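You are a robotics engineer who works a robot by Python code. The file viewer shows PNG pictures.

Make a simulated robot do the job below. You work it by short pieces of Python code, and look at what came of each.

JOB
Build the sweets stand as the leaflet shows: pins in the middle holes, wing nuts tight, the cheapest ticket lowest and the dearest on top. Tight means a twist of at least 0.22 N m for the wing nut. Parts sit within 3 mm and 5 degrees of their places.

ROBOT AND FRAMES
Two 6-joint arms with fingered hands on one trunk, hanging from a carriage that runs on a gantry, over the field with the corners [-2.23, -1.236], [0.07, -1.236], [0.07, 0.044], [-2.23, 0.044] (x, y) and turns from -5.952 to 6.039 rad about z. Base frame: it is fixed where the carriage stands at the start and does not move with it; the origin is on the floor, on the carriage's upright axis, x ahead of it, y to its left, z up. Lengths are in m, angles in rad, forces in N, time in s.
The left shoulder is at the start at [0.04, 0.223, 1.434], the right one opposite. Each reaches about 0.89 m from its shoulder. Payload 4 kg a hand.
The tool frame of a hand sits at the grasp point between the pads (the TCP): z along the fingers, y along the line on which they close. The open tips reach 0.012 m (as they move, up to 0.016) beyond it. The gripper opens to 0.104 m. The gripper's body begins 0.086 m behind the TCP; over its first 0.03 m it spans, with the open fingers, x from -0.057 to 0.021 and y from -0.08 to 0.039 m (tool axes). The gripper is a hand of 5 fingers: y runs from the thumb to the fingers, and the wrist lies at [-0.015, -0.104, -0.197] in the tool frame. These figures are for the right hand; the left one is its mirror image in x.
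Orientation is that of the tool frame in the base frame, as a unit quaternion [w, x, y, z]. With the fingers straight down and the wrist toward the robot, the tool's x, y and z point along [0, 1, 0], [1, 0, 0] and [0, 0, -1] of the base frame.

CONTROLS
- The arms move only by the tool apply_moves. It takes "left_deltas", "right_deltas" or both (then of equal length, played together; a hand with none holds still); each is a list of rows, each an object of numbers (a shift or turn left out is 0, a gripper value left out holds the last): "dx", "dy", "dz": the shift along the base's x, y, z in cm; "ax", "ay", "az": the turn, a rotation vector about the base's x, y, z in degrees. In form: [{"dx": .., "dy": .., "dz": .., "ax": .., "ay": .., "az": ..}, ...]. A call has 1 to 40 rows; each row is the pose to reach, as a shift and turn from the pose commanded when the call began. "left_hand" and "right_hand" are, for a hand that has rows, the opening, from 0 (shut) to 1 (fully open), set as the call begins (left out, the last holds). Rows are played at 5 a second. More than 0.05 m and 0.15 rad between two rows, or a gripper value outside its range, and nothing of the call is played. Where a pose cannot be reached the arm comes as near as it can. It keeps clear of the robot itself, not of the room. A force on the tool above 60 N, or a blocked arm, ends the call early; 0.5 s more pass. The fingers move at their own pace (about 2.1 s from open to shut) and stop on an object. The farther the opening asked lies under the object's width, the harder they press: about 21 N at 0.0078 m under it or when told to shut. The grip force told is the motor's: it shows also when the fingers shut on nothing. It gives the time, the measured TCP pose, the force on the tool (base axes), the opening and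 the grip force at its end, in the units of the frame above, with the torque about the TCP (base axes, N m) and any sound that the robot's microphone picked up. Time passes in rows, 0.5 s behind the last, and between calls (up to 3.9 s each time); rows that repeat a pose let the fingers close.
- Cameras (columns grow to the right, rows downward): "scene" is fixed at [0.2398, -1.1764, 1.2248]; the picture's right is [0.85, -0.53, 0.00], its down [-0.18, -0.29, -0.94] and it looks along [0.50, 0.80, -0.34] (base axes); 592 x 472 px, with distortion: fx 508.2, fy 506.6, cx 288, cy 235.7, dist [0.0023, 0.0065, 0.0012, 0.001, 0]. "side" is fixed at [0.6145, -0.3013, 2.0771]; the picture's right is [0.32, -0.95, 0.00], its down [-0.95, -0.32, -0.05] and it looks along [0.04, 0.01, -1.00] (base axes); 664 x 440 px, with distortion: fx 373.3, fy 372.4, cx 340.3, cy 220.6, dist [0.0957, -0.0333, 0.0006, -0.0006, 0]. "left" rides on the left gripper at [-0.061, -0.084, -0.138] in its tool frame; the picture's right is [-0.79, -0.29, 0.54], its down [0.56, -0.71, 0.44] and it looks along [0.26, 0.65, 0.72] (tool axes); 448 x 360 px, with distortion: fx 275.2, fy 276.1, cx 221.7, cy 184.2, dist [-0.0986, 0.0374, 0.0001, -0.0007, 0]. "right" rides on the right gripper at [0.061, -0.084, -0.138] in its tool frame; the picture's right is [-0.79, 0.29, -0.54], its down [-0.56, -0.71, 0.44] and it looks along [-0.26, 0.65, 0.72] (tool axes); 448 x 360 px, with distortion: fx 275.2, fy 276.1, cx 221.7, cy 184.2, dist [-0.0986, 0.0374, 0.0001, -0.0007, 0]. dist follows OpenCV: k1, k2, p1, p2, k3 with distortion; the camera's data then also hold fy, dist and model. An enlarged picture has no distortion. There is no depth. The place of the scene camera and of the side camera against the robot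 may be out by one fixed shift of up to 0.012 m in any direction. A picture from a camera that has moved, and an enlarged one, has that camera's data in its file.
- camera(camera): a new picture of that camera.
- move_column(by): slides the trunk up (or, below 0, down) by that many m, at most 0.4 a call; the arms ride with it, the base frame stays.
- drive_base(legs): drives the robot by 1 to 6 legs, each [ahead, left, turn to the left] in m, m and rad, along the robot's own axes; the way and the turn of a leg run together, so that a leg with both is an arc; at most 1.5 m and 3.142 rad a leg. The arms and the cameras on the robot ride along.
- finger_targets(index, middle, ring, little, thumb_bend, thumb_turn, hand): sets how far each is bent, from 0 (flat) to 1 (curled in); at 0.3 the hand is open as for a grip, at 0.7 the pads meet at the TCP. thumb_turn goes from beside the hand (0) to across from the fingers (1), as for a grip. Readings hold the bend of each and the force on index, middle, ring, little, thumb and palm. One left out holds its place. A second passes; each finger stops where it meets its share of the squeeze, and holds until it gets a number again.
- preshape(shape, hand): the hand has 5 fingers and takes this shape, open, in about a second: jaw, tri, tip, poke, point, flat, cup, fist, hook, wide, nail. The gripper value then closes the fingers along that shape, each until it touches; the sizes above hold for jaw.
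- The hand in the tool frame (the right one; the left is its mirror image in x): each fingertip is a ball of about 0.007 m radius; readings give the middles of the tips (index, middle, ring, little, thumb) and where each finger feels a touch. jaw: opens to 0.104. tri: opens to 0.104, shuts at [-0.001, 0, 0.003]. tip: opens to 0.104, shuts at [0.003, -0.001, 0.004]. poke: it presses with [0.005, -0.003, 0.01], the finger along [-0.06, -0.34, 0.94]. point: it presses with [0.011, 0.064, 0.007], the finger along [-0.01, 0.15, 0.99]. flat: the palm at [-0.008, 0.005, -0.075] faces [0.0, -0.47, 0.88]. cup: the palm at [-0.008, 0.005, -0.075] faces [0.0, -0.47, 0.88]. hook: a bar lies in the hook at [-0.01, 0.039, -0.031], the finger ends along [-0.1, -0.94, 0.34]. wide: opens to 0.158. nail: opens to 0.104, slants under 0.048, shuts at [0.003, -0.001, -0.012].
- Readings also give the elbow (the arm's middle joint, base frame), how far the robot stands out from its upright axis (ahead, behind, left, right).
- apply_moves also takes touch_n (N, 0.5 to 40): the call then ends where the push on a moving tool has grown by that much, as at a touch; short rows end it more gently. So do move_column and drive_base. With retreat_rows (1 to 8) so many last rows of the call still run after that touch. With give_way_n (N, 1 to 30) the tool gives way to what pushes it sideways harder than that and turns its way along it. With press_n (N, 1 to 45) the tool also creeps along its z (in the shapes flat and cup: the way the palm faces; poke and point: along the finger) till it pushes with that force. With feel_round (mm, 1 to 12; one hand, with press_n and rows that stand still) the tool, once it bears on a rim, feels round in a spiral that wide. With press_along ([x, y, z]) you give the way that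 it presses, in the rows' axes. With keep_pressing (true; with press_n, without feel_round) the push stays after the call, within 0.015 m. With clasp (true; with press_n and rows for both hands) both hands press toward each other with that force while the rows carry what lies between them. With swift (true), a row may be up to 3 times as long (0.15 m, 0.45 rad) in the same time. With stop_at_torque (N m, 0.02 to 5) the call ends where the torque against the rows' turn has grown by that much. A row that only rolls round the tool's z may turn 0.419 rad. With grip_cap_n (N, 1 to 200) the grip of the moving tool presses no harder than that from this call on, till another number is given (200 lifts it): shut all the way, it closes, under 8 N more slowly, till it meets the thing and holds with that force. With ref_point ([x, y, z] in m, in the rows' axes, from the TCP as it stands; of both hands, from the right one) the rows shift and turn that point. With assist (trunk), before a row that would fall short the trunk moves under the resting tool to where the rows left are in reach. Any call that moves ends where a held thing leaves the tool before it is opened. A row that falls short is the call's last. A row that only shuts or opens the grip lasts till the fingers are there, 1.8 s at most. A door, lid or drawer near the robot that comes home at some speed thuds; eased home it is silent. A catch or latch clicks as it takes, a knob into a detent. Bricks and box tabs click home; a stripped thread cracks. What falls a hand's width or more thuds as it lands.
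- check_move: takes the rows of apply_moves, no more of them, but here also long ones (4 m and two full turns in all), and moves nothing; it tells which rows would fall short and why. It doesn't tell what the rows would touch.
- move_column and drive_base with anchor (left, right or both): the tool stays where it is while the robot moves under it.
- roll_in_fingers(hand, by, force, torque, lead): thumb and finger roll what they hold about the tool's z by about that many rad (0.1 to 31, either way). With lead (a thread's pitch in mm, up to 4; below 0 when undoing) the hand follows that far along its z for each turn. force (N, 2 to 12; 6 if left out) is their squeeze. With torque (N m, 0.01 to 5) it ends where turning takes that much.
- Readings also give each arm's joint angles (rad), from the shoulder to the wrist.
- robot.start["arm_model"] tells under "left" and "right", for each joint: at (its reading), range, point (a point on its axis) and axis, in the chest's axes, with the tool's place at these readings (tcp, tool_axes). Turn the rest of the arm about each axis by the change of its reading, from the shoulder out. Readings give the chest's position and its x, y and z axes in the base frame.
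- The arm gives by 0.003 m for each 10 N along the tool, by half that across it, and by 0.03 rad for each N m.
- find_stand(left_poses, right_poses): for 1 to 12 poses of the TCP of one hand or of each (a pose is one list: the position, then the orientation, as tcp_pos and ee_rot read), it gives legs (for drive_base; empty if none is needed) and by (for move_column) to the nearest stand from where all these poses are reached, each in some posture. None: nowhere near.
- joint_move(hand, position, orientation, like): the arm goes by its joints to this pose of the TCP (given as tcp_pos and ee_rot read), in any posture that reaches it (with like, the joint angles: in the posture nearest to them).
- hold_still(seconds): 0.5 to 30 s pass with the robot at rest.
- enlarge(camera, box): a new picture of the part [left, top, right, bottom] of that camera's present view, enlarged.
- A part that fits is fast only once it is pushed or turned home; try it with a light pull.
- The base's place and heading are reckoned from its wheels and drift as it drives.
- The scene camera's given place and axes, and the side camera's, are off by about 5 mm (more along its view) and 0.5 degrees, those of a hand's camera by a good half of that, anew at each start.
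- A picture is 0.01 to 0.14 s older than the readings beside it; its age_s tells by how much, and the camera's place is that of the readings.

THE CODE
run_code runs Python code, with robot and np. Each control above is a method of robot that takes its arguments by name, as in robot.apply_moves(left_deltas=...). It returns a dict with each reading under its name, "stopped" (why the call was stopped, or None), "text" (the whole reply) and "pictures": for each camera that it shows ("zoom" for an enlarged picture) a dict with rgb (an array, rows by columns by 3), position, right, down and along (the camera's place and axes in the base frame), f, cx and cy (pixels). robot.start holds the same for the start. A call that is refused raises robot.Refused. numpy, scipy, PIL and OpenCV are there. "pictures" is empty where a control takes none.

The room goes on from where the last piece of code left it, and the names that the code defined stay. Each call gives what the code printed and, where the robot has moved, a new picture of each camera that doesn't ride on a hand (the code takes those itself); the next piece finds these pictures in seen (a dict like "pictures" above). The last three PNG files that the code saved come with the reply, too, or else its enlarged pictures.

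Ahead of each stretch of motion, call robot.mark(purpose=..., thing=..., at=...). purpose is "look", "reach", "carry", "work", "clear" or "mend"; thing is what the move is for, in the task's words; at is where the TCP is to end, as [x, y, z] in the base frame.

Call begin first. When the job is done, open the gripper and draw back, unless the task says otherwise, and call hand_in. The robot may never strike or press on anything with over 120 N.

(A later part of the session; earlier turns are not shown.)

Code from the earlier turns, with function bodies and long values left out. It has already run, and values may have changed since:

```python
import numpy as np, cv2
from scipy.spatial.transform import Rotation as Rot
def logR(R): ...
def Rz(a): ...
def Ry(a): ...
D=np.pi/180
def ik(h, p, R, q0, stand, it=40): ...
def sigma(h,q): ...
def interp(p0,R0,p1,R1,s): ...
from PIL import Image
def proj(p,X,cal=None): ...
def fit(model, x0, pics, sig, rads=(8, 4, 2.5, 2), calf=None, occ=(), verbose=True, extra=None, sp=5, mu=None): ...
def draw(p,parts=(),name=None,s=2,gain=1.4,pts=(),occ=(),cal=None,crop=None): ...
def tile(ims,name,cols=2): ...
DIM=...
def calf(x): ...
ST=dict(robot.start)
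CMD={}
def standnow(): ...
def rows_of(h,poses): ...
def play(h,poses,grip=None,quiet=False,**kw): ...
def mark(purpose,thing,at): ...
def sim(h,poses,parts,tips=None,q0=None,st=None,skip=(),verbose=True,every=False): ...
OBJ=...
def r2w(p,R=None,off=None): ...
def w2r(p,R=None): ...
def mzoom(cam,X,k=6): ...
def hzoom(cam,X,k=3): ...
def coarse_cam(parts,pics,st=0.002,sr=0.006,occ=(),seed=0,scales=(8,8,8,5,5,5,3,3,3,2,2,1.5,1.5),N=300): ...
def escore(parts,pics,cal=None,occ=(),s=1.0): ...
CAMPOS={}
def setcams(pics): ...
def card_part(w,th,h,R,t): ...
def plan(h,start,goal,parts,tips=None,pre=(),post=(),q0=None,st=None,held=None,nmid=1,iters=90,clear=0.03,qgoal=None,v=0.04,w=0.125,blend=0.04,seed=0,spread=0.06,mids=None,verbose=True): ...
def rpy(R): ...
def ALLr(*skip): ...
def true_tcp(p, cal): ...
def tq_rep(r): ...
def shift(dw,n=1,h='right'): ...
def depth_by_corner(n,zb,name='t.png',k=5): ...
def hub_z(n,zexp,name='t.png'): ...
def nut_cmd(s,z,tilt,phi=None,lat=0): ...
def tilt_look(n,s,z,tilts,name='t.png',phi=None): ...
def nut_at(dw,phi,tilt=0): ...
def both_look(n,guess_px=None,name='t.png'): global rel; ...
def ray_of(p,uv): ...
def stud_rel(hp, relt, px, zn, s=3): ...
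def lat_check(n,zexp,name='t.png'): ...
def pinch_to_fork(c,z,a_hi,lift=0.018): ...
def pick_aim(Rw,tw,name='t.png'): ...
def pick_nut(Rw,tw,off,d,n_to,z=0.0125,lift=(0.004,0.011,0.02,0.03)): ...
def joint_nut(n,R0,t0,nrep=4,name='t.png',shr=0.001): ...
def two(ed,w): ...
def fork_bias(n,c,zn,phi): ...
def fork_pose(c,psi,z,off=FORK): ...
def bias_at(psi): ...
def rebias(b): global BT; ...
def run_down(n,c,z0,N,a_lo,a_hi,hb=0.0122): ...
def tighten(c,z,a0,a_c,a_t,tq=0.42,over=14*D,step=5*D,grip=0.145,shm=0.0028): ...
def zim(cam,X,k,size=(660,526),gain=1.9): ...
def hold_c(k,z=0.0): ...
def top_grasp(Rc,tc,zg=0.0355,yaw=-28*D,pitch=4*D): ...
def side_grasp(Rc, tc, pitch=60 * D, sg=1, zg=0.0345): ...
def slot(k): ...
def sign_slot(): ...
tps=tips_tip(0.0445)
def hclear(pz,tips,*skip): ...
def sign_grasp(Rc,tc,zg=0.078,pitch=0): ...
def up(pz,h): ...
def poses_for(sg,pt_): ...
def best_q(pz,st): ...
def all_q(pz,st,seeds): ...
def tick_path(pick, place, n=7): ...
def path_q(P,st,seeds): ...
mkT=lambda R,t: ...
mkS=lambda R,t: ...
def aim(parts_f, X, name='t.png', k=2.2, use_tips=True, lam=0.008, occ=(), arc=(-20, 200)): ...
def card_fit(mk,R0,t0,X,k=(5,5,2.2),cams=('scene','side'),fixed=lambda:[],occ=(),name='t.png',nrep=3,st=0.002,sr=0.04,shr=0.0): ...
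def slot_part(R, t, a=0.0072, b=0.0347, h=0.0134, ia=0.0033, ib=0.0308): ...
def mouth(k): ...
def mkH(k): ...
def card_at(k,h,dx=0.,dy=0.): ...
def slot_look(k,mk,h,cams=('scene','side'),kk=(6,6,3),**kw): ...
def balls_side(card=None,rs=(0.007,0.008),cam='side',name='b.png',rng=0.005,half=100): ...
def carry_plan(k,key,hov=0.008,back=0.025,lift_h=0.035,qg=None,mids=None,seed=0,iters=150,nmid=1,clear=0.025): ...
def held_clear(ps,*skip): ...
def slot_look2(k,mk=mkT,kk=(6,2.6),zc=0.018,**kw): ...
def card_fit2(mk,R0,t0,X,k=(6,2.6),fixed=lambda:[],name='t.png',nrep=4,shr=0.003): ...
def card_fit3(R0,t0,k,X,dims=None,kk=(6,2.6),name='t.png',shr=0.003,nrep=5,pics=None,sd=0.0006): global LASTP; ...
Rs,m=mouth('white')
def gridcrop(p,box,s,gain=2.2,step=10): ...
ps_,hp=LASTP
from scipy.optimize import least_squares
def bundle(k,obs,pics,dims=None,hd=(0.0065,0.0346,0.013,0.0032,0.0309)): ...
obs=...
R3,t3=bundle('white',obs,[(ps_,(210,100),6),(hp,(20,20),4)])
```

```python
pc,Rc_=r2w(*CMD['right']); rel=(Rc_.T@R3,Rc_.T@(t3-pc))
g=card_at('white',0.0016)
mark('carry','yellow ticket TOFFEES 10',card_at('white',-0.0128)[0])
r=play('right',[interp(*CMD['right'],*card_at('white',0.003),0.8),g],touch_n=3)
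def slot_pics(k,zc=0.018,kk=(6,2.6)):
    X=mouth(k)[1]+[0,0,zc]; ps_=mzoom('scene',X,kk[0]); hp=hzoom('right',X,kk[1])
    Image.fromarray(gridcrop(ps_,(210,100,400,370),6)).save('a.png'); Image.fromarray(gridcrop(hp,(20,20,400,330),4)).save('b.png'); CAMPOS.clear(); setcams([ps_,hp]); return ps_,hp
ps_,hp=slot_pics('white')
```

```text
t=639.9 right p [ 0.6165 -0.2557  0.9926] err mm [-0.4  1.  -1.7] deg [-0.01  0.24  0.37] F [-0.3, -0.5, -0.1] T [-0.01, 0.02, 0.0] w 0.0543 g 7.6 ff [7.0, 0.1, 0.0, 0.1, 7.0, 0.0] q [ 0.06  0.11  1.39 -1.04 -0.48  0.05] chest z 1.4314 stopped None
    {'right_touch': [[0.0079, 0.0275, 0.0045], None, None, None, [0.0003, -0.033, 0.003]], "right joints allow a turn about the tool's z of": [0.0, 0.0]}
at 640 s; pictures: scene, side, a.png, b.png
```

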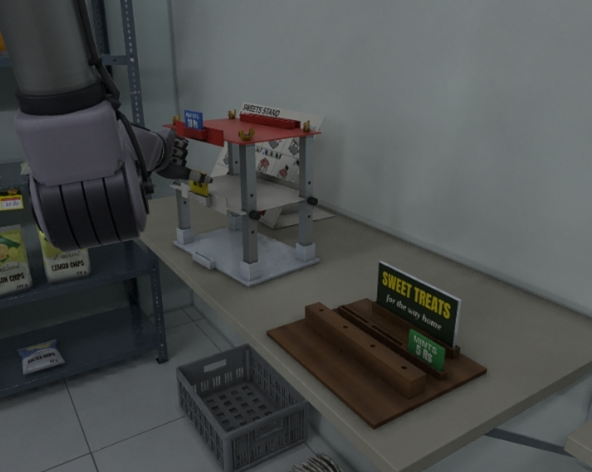

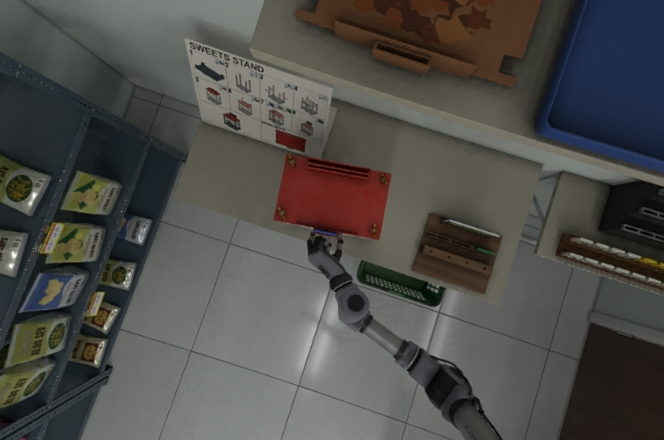

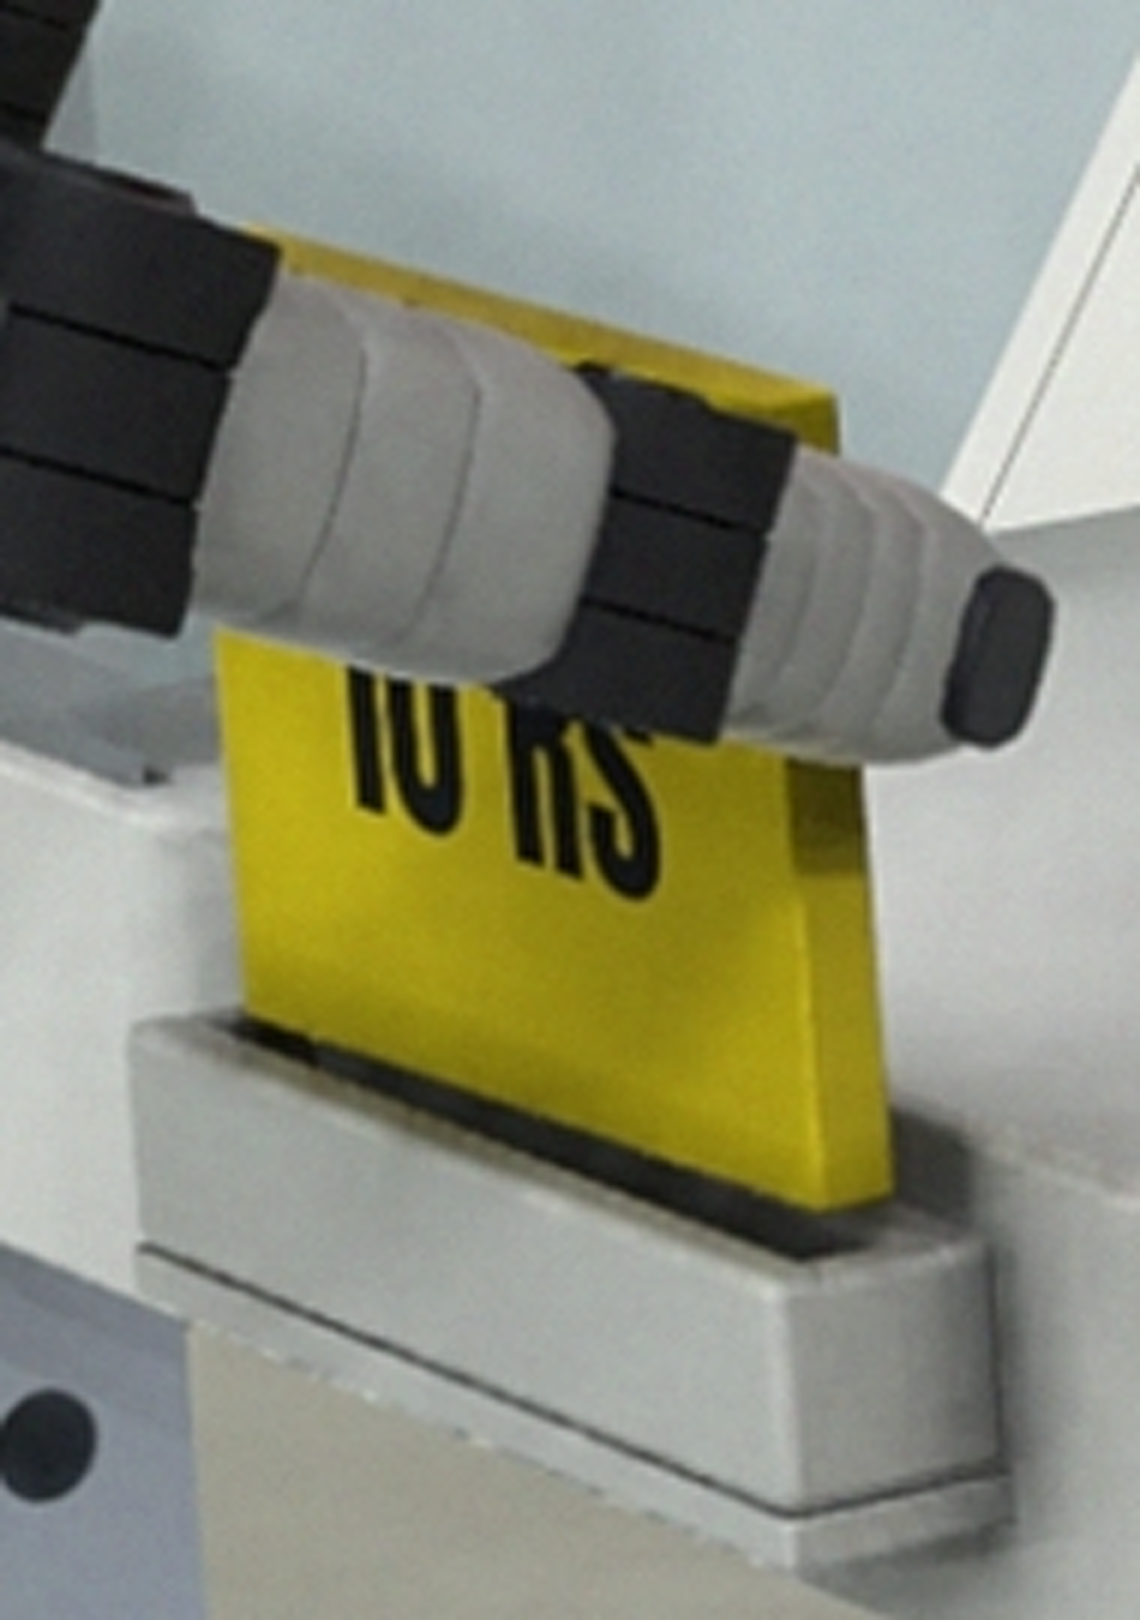

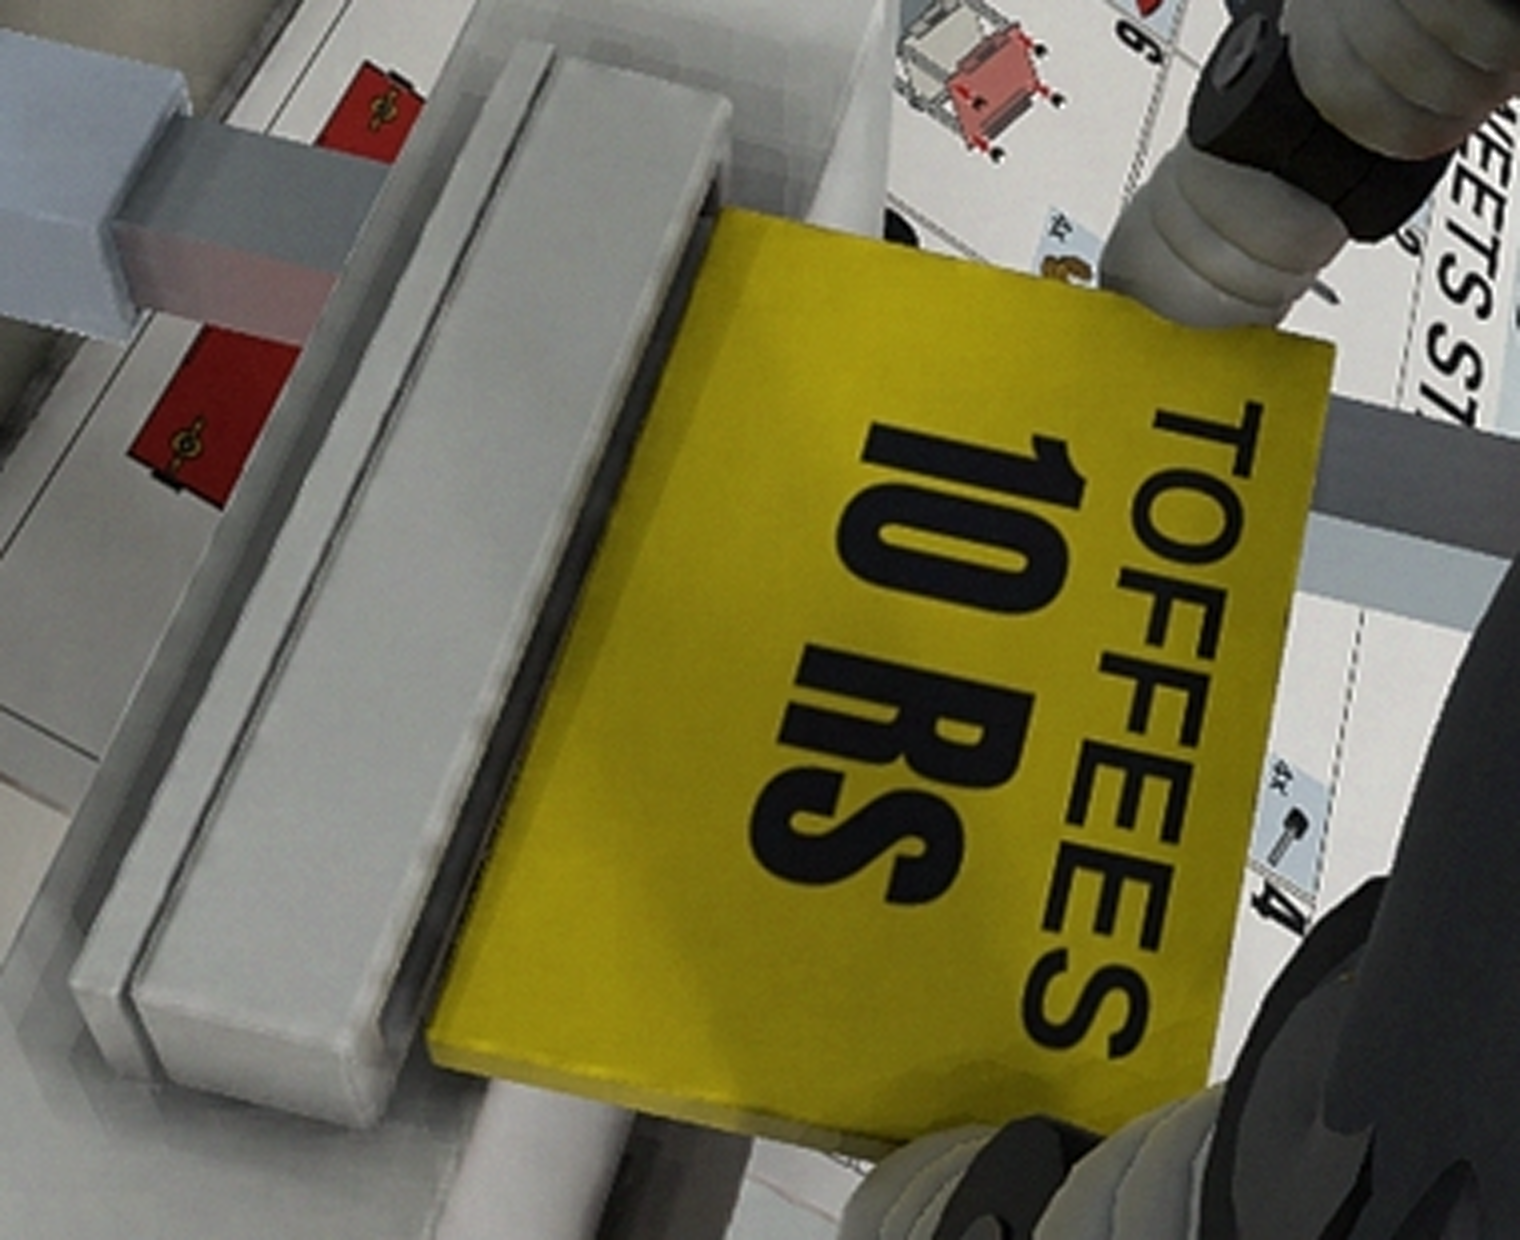

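```python
HW=dict(hFTL=(128,1028),hFTR=(785,1285),iFTL=(205,1020),iFTR=(797,1262),iBTR=(880,1243),hFBL=(138,1245),hFBR=(797,1518),hBBR=(1002,1473))
obs=[dict(tFBL=(246,1012),tFBR=(819,1211),tBBR=(894,1194),tBTR=(834,393),tFTR=(757,410),**HW),
     dict(tFBL=(722,205),tFTL=(1336,345),tFBR=(426,1033),tBBR=(434,1064),hFBL=(557,53),hFBR=(125,993),hBBR=(160,1082),hFTL=(725,94),hFTR=(346,1044),hBTR=(378,1130))]
R3,t3=bundle('white',obs,[(ps_,(210,100),6),(hp,(20,20),4)],dims=(0.0299,0.0023,0.0439))
pc,Rc_=r2w(*CMD['right']); print(np.degrees(logR(rel[0].T@Rc_.T@R3)))
```

```text
off mm [ 0.28 -1.66  2.05] +- [0.26 0.29 0.16] rot deg [-1.19 -0.21  0.34] +- [0.18 0.27 0.38]
dims [29.74  2.36 43.54] holder [ 6.36 34.67 12.7   3.06 30.91] shift [0.28 0.3  0.36] 0.02 cam [-2.3  0.2 -4.8  1.4 -0.  -0.1]
res [-0.  -0.3 -0.2  0.3  0.1  0.5  0.1  0.1  0.1 -0.8 -1.9 -1.  -1.1  1.1  1.2  2.7  0.3 -0.   5.5 -0.7  0.3 -0.1 -0.3 -0.  -0.5 -0.1  0.   0.8  0.
 -0.9 -0.   0.3 -0.1 -0.3 -0.9 -0.2 -0.5  0.4  0.5 -1.9  1.7  0.2  1.   1.9 -1.4 -0.5]
[-1.1854 -0.2059  0.3352]
at 640 s; pictures: none, as the robot has not moved
```

```python
print(ST['right_fingertips'])
pc,Rc_=r2w(*CMD['right']); rel=(Rc_.T@R3,Rc_.T@(t3-pc))
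ps=[card_at('white',h) for h in (0.0016,0.0008,-0.0004,-0.002,-0.0045,-0.008,-0.011,-0.013,-0.0145)]
mark('carry','yellow ticket TOFFEES 10',card_at('white',-0.0128)[0])
r=play('right',ps,touch_n=2.5)
print(ST['right_fingertips'])
ps_,hp=slot_pics('white')
```

```text
[[0.0076, 0.032, 0.0035], [-0.0095, -0.0032, -0.058], [-0.027, -0.0041, -0.0653], [-0.0433, -0.0072, -0.0709], [0.0, -0.0363, 0.0024]]
t=642.0 right p [ 0.6166 -0.2542  0.9786] err mm [-0.1  1.7  0.8] deg [ 0.03 -0.4   0.07] F [-0.8, 0.0, 1.3] T [-0.02, -0.03, 0.0] w 0.055 g 8.2 ff [7.4, 0.0, 0.0, 0.1, 7.3, 0.0] q [ 0.07  0.12  1.31 -1.19 -0.45  0.23] chest z 1.4315 stopped None
    {'right_touch': [[0.008, 0.028, 0.0041], None, None, None, [0.0013, -0.0315, 0.0029]], "right joints allow a turn about the tool's z of": [0.0, 0.0]}
[[0.0083, 0.0328, 0.0043], [-0.0095, -0.0032, -0.058], [-0.027, -0.0041, -0.0653], [-0.0433, -0.0072, -0.0709], [0.0, -0.0363, 0.0024]]
at 642 s; pictures: scene, side, a.png, b.png
```

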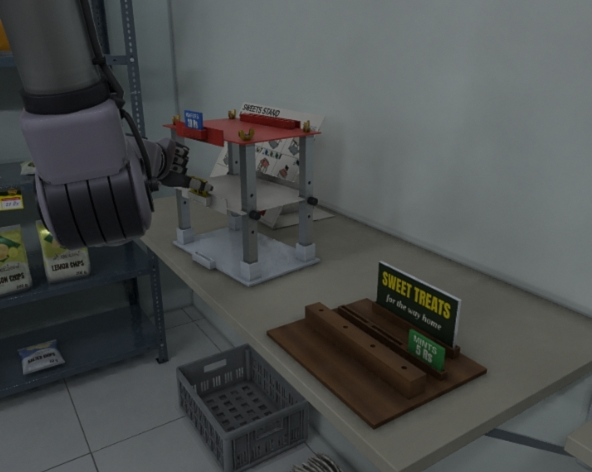

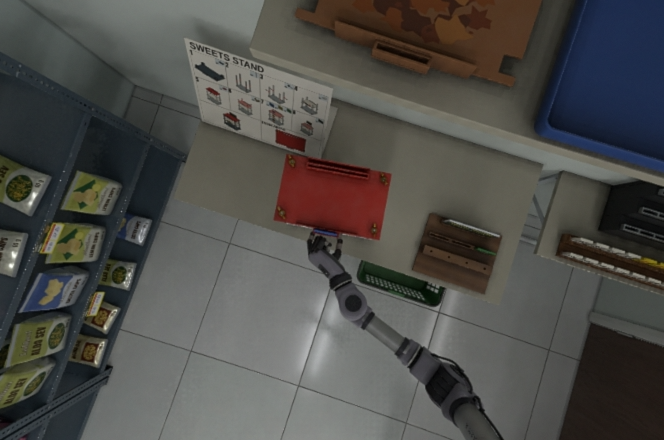

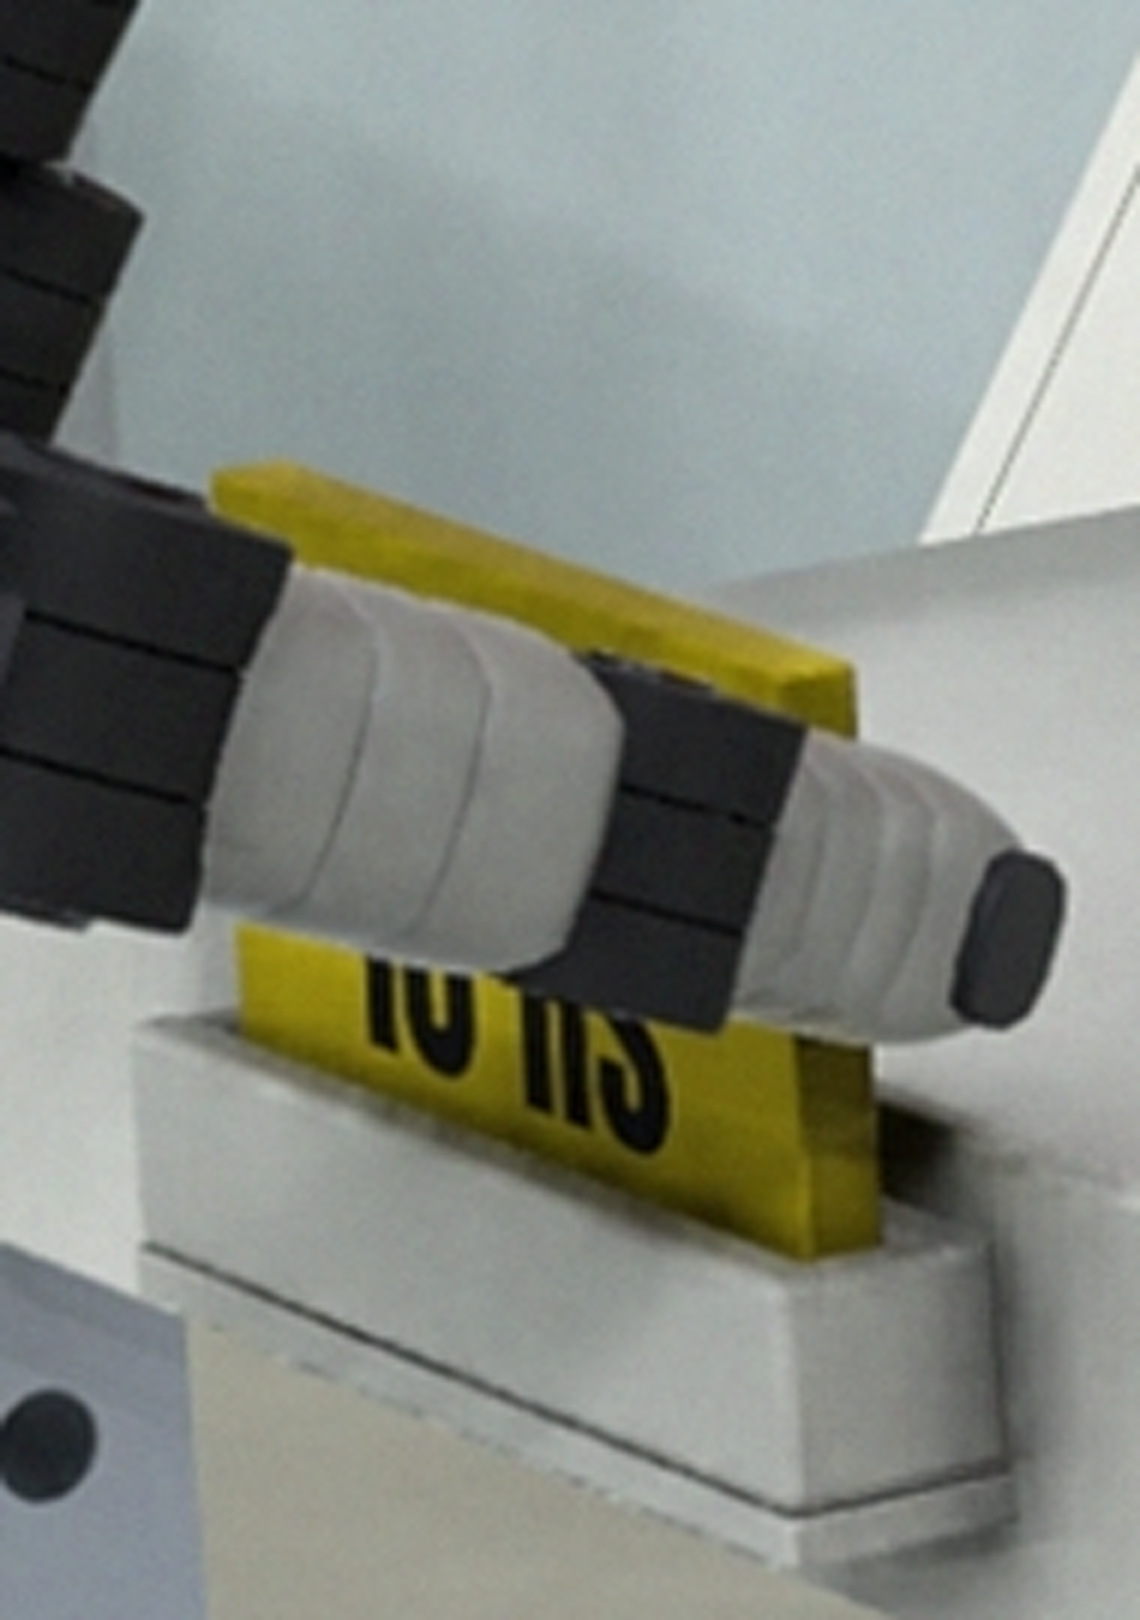

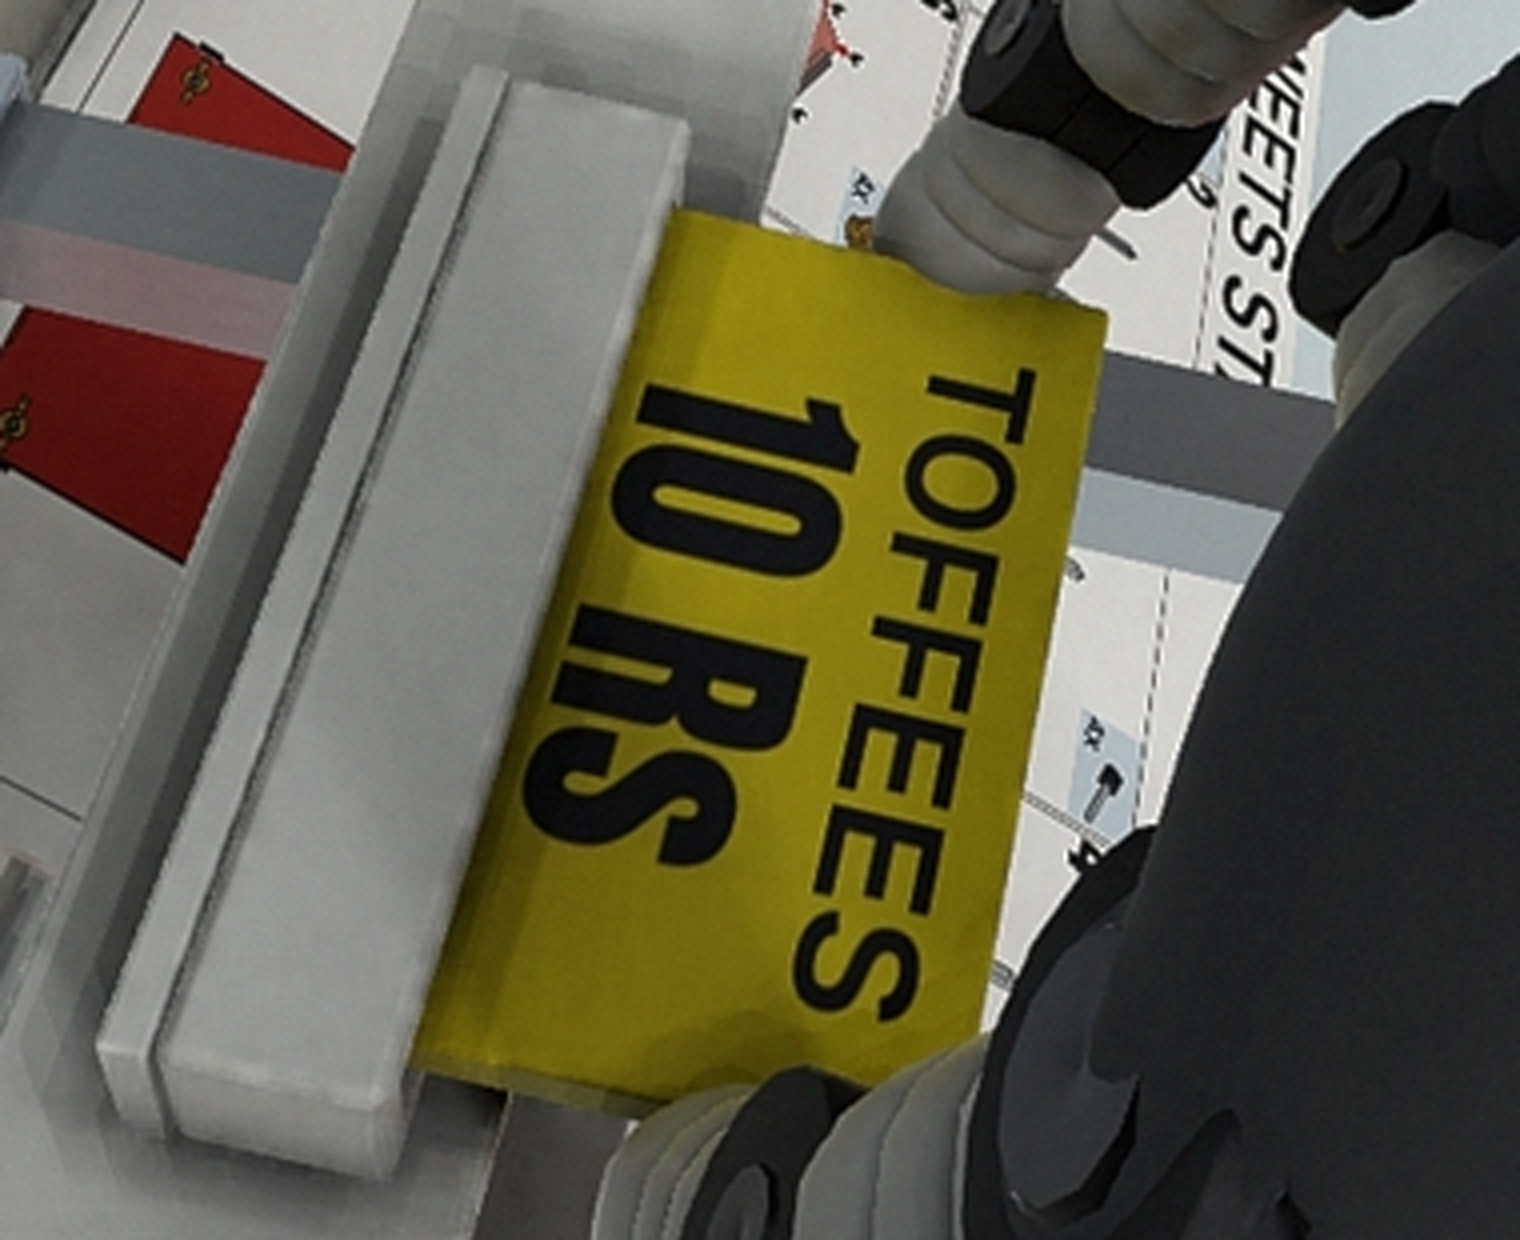

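```python
Rs,m=mouth('white'); OBJ['tY']=mkT(Rs,m+[0,0,-0.0128])
Gp=side_grasp(OBJ['tGr'].R,OBJ['tGr'].t,26*D,-1); Gp=(Gp[0]+[-0.0018,0,0],Gp[1])
Gpre=(Gp[0]+np.array([-0.008,0,0.022]),Gp[1]); st=standnow()
qG,e=ik('right',*w2r(*Gpre),np.array([-0.8,0.69,1.0,-2.05,-0.84,2.1]),st,40); print(qG,e,sigma('right',qG),hclear(Gp,tps),hclear(Gp,tps,'tGr'),hclear(Gpre,tps))
pc,Rc_=r2w(*CMD['right']); bk=-Rs[:,0]
out=[w2r(pc+bk*a+[0,0,b],Rc_) for a,b in ((0,0),(0.0005,0),(0.005,0.001),(0.016,0.003))]
a=w2r(pc+bk*0.035+[0,-0.005,0.004],Rc_)
ps,q=plan('right',out[-1],w2r(*Gpre),ALLr(),tps,pre=[a],post=[w2r(Gpre[0]+[-0.025,0.015,0.025],Gpre[1])],qgoal=qG,iters=150,nmid=1,clear=0.025)
ps=out+ps; print(np.array([p for p,R in ps]).round(3)); sim('right',ps[4:],ALLr(),tps)
print(robot.check_move(right_deltas=rows_of('right',ps))['text'][:300])
```

```text
[-0.8913  0.7081  1.1189 -1.9408 -0.8581  2.0125] 1.4104634884764606e-05 0.07507022757100154 (0.0083, 'tGr', 'tip') (0.0139, 'rack', 'finger') (0.0139, 'tGr', 'tip')
plan cost 0.81 rows 16 qual 0.038 dq 0.14 tight 2 (0.02513766220277054, 'white', 'tip') min 0.0139 q [-0.89  0.71  1.12 -1.94 -0.86  2.01] mid [array([ 0.599, -0.552,  0.877])]
[[ 0.617 -0.256  0.978]
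 [ 0.616 -0.256  0.978]
 [ 0.612 -0.257  0.979]
 [ 0.601 -0.258  0.981]
 [ 0.588 -0.266  0.98 ]
 [ 0.584 -0.294  0.971]
 [ 0.586 -0.331  0.958]
 [ 0.588 -0.368  0.944]
 [ 0.59  -0.406  0.931]
 [ 0.593 -0.443  0.917]
 [ 0.595 -0.48   0.904]
 [ 0.597 -0.517  0.89 ]
 [ 0.604 -0.555  0.881]
 [ 0.618 -0.592  0.881]
 [ 0.634 -0.627  0.884]
 [ 0.651 -0.663  0.887]
 [ 0.668 -0.699  0.89 ]
 [ 0.686 -0.734  0.89 ]
 [ 0.704 -0.754  0.879]
 [ 0.714 -0.76   0.869]]
{'n': 16, 'err': np.float64(0.0), 'margin': np.float64(0.19), 'sigma': np.float64(0.043), 'dq': np.float64(0.14), 'clear': (15, 0.0139, 'tGr', 'tip'), 'q': array([-0.89,  0.71,  1.12, -1.94, -0.86,  2.01])}
every row is in reach
right fingertips at the last pose, as now bent (base frame): [[0.717, -0.726, 0.863], [0.667, -0.764, 0.903], [0.668, -0.767, 0.921], [0.669, -0.772, 0.937], [0.716, -0.797, 0.863]]
at 642 s; pictures: scene, side
```

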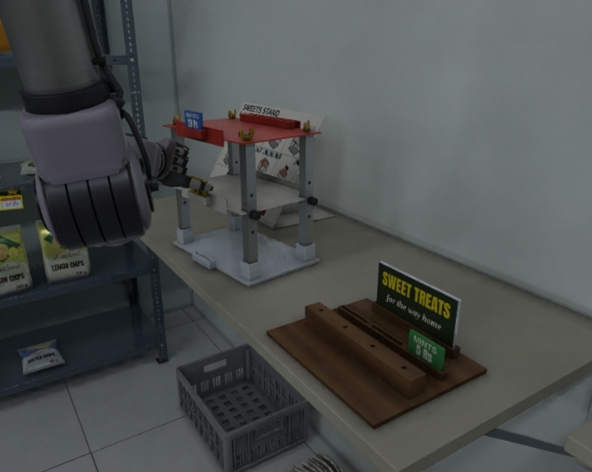

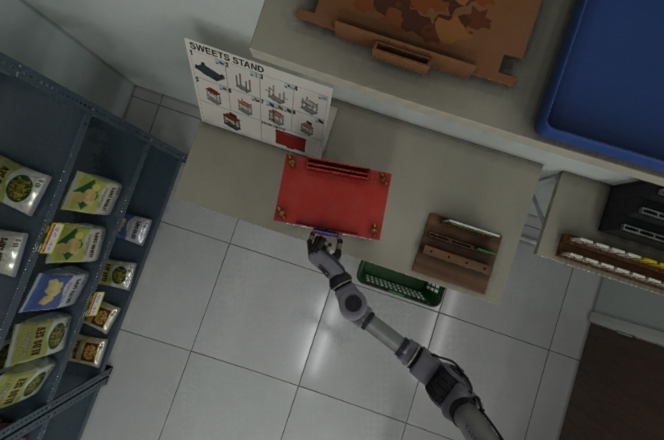

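```python
mark('clear','yellow ticket TOFFEES 10',ps[4][0])
r=play('right',ps[:4],grip=0.72)
assert r['stopped'] is None
mark('reach','green ticket MINTS 5',w2r(*Gp)[0])
r=play('right',ps[4:])
dB=balls_side(OBJ['tGr']); print(ST['right_fingertips'])
hp=hzoom('right',OBJ['tGr'].t+[0,0,0.03],1.6); Image.fromarray(draw(hp,[OBJ['tGr'],OBJ['sign']],None,s=2,gain=1.8)).save('a.png')
```

```text
t=644.3 right p [ 0.6011 -0.2578  0.9823] err mm [0.3 0.2 1.5] deg [-0.06 -0.2   0.03] F [0.2, 0.0, -1.0] T [0.0, 0.0, -0.03] w 0.0762 g 0.1 ff [0.0, 0.0, 0.0, 0.1, 0.0, 0.1] q [ 0.04  0.08  1.36 -1.19 -0.47  0.2 ] chest z 1.4314 stopped None
    {"right joints allow a turn about the tool's z of": [0.0, 0.0]}
t=648.0 right p [ 0.7134 -0.7594  0.8659] err mm [-0.7  1.  -2.8] deg [-0.1  -0.14  0.19] F [-0.5, -0.3, -0.8] T [-0.03, 0.02, 0.02] w 0.0762 g 0.1 ff [0.0, 0.1, 0.0, 0.1, 0.0, 0.1] q [-0.88  0.7   1.11 -1.95 -0.86  2.01] chest z 1.4315 stopped None
    {"right joints allow a turn about the tool's z of": [1.571, -0.873]}
ball [0.2 1.6 0. ] 9.7 ('in card frame', array([-9.1, 46.1, 56.3]))
ball [-0.4  1.4  0. ] 2.5 ('in card frame', array([-11.6, -44.6,  56. ]))
[[0.0101, 0.0436, 0.004], [-0.0103, -0.0044, -0.0471], [-0.0262, -0.0073, -0.056], [-0.0421, -0.0101, -0.0614], [0.0, -0.0463, 0.0024]]
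at 648 s; pictures: scene, side, b.png, a.png
```

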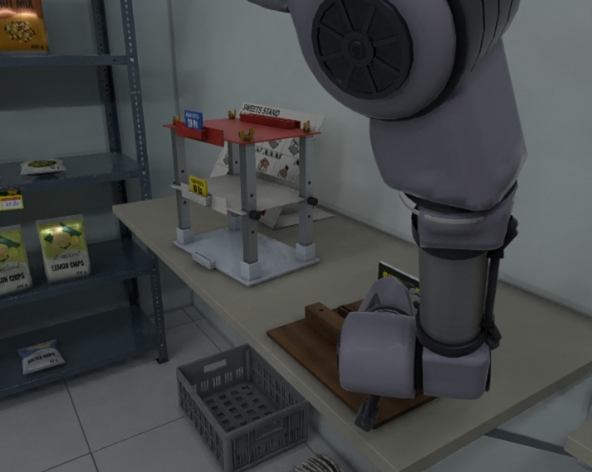

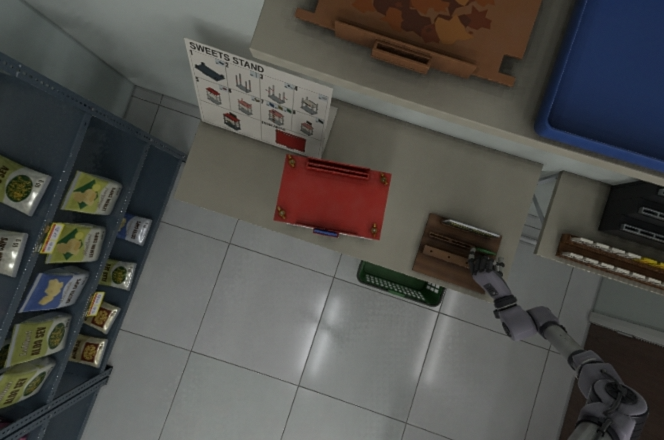

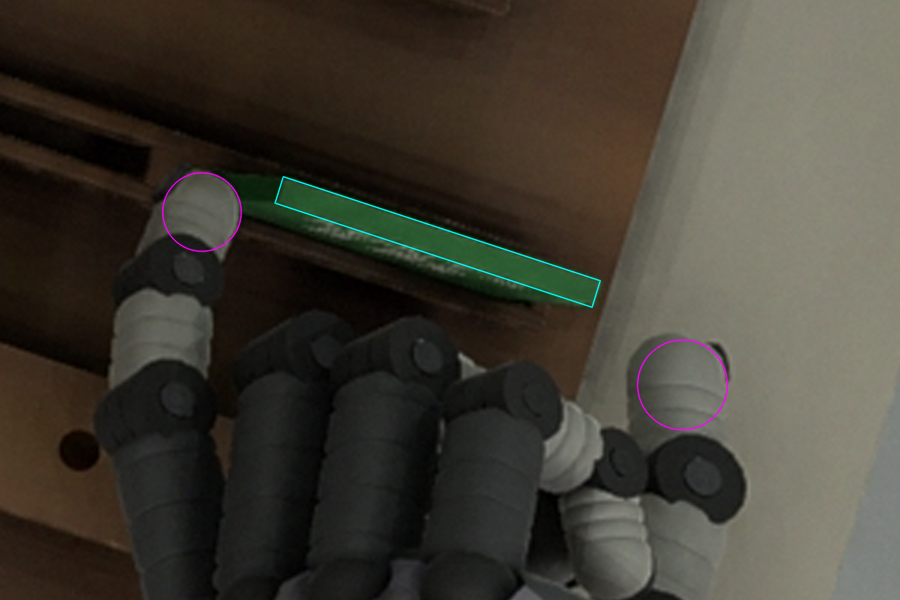

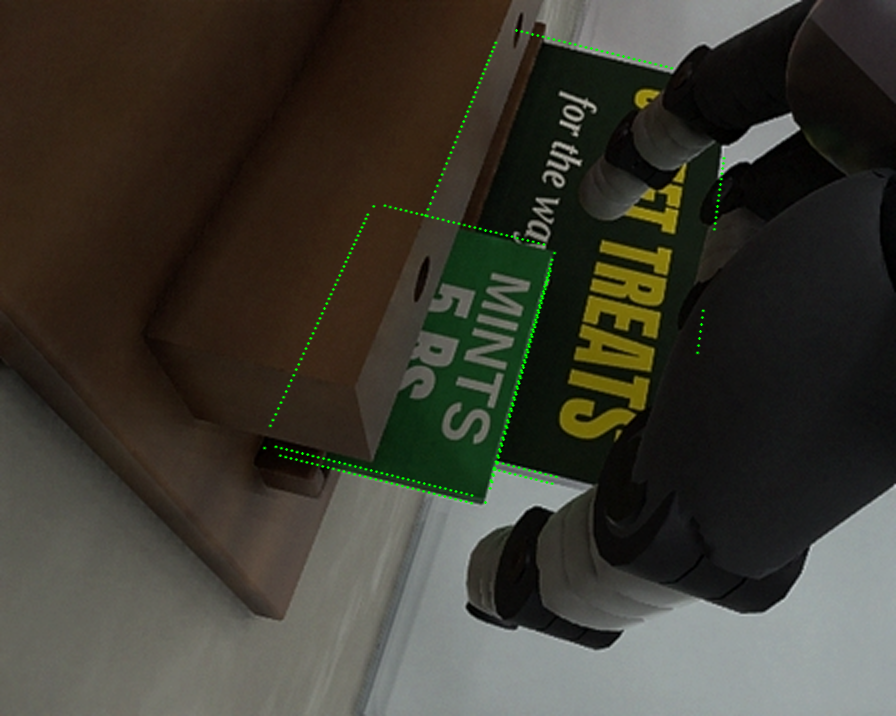

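```python
d=np.array([0.0100,-0.0019,-0.0212])
pc,Rc_=r2w(*CMD['right'])
ps=[w2r(pc+d*np.array(a),Rz(0.6*D*a[0])@Rc_) for a in ((0.5,0.6,0.35),(0.9,0.95,0.8),(1,1,1))]
mark('reach','green ticket MINTS 5',ps[-1][0])
r=play('right',ps,grip=0.66)
dB=balls_side(OBJ['tGr']); print(ST['right_fingertips'])
hp=hzoom('right',OBJ['tGr'].t+[0,0,0.03],1.6); Image.fromarray(draw(hp,[OBJ['tGr'],OBJ['sign']],None,s=2,gain=1.8)).save('a.png')
```

```text
t=648.9 right p [ 0.7247 -0.7616  0.8479] err mm [0.6 0.7 0.4] deg [-0.25 -0.16  0.04] F [-0.2, -0.3, 0.9] T [-0.04, -0.03, 0.01] w 0.0708 g 0.0 ff [0.0, 0.1, 0.0, 0.0, 0.1, 0.0] q [-0.8   0.69  0.98 -2.07 -0.85  2.11] chest z 1.4314 stopped None
    {"right joints allow a turn about the tool's z of": [1.222, -0.873]}
ball [1.8 0.4 0. ] 10.0 ('in card frame', array([ 2.2, 39.9, 35.6]))
ball [ 2.4 -0.   0. ] 3.3 ('in card frame', array([  1.9, -44.3,  34.2]))
[[0.0092, 0.0406, 0.0039], [-0.01, -0.0042, -0.0471], [-0.0259, -0.0069, -0.0548], [-0.0421, -0.0101, -0.0614], [0.0008, -0.0428, 0.0029]]
at 649 s; pictures: scene, side, b.png, a.png
```

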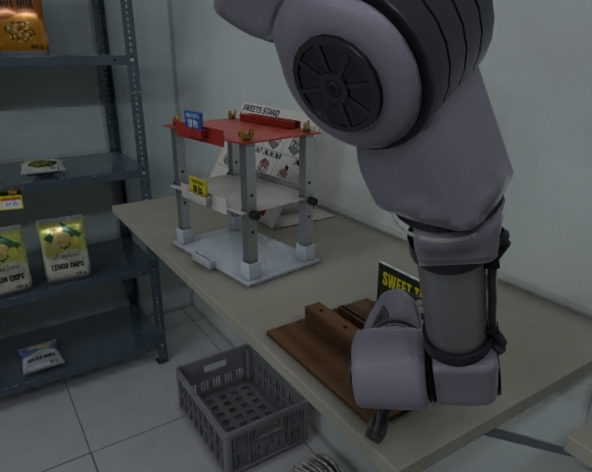

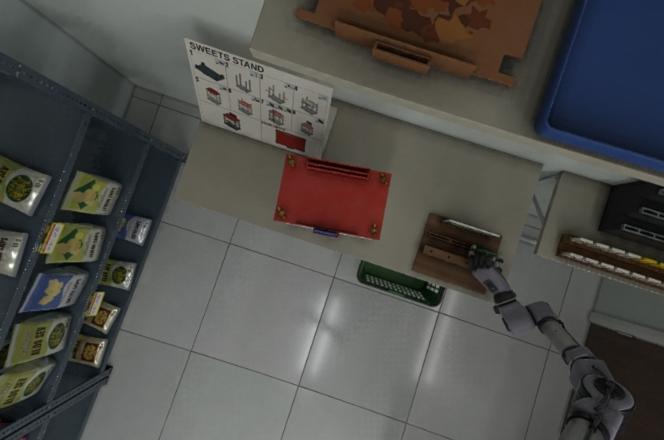

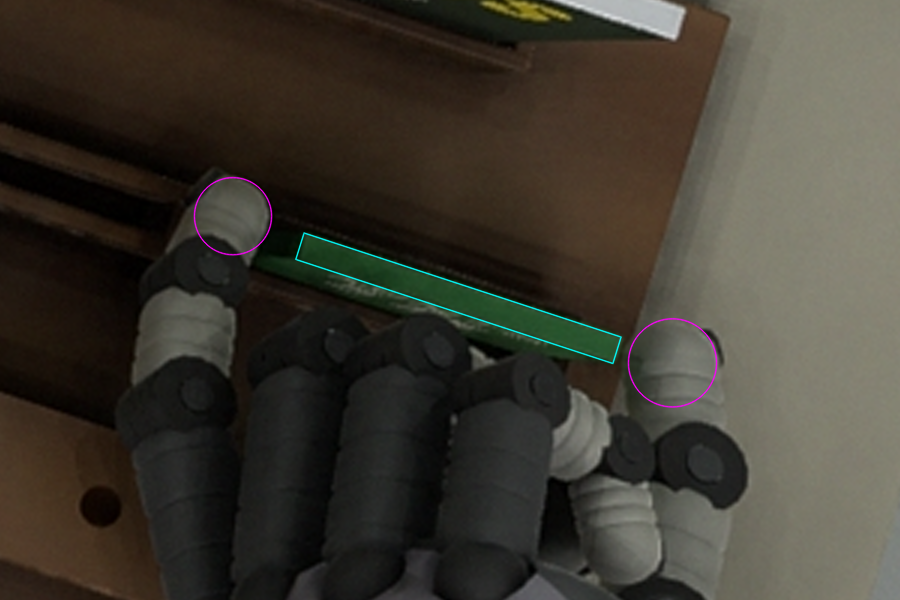

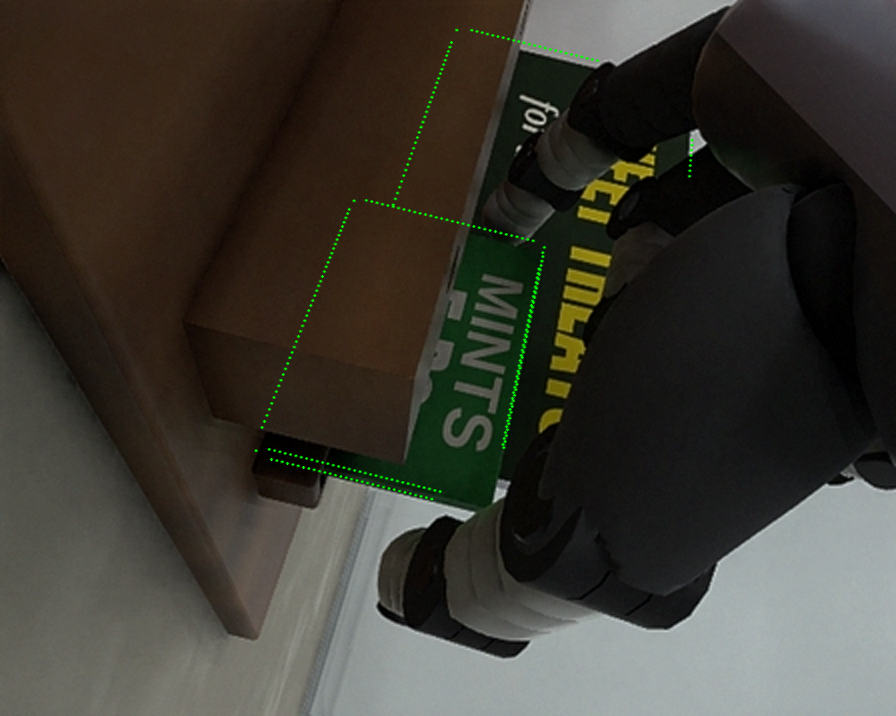

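```python
ps=shift([-0.0017,0.0016,0.0])*3
mark('reach','green ticket MINTS 5',ps[-1][0])
r=play('right',ps,grip=0.0,grip_cap_n=8)
dB=balls_side(OBJ['tGr']); print(ST['right_fingertips'])
hp=hzoom('right',OBJ['tGr'].t+[0,0,0.03],1.6); Image.fromarray(draw(hp,[OBJ['tGr'],OBJ['sign']],None,s=2,gain=1.8)).save('a.png')
```

```text
t=650.0 right p [ 0.7217 -0.7606  0.8486] err mm [-0.7  0.1  1.1] deg [-0.35 -0.16 -0.02] F [0.0, -0.3, 0.0] T [-0.01, -0.03, 0.03] w 0.0581 g 7.8 ff [2.6, 0.1, 0.1, 0.0, 2.6, 0.0] q [-0.8   0.68  0.99 -2.06 -0.85  2.1 ] chest z 1.4314 stopped None
    {'left_mean force': [0.1, 0.08, -0.03], 'right_mean force': [0.25, -0.09, 0.18], 'right_touch': [[0.0078, 0.0277, 0.0038], None, None, None, [0.0011, -0.0323, 0.0022]], "right joints allow a turn about the tool's z of": [1.396, -0.873]}
ball [1.2 0.4 0. ] 8.6 ('in card frame', array([ 0.2, 33.5, 35. ]))
ball [ 1.4 -1.2  0. ] 4.8 ('in card frame', array([ -0.3, -39. ,  35.3]))
[[0.0086, 0.0326, 0.0044], [-0.0099, -0.0037, -0.0483], [-0.0261, -0.0073, -0.0561], [-0.0421, -0.0101, -0.0614], [0.0002, -0.0377, 0.003]]
at 650 s; pictures: scene, side, b.png, a.png
```

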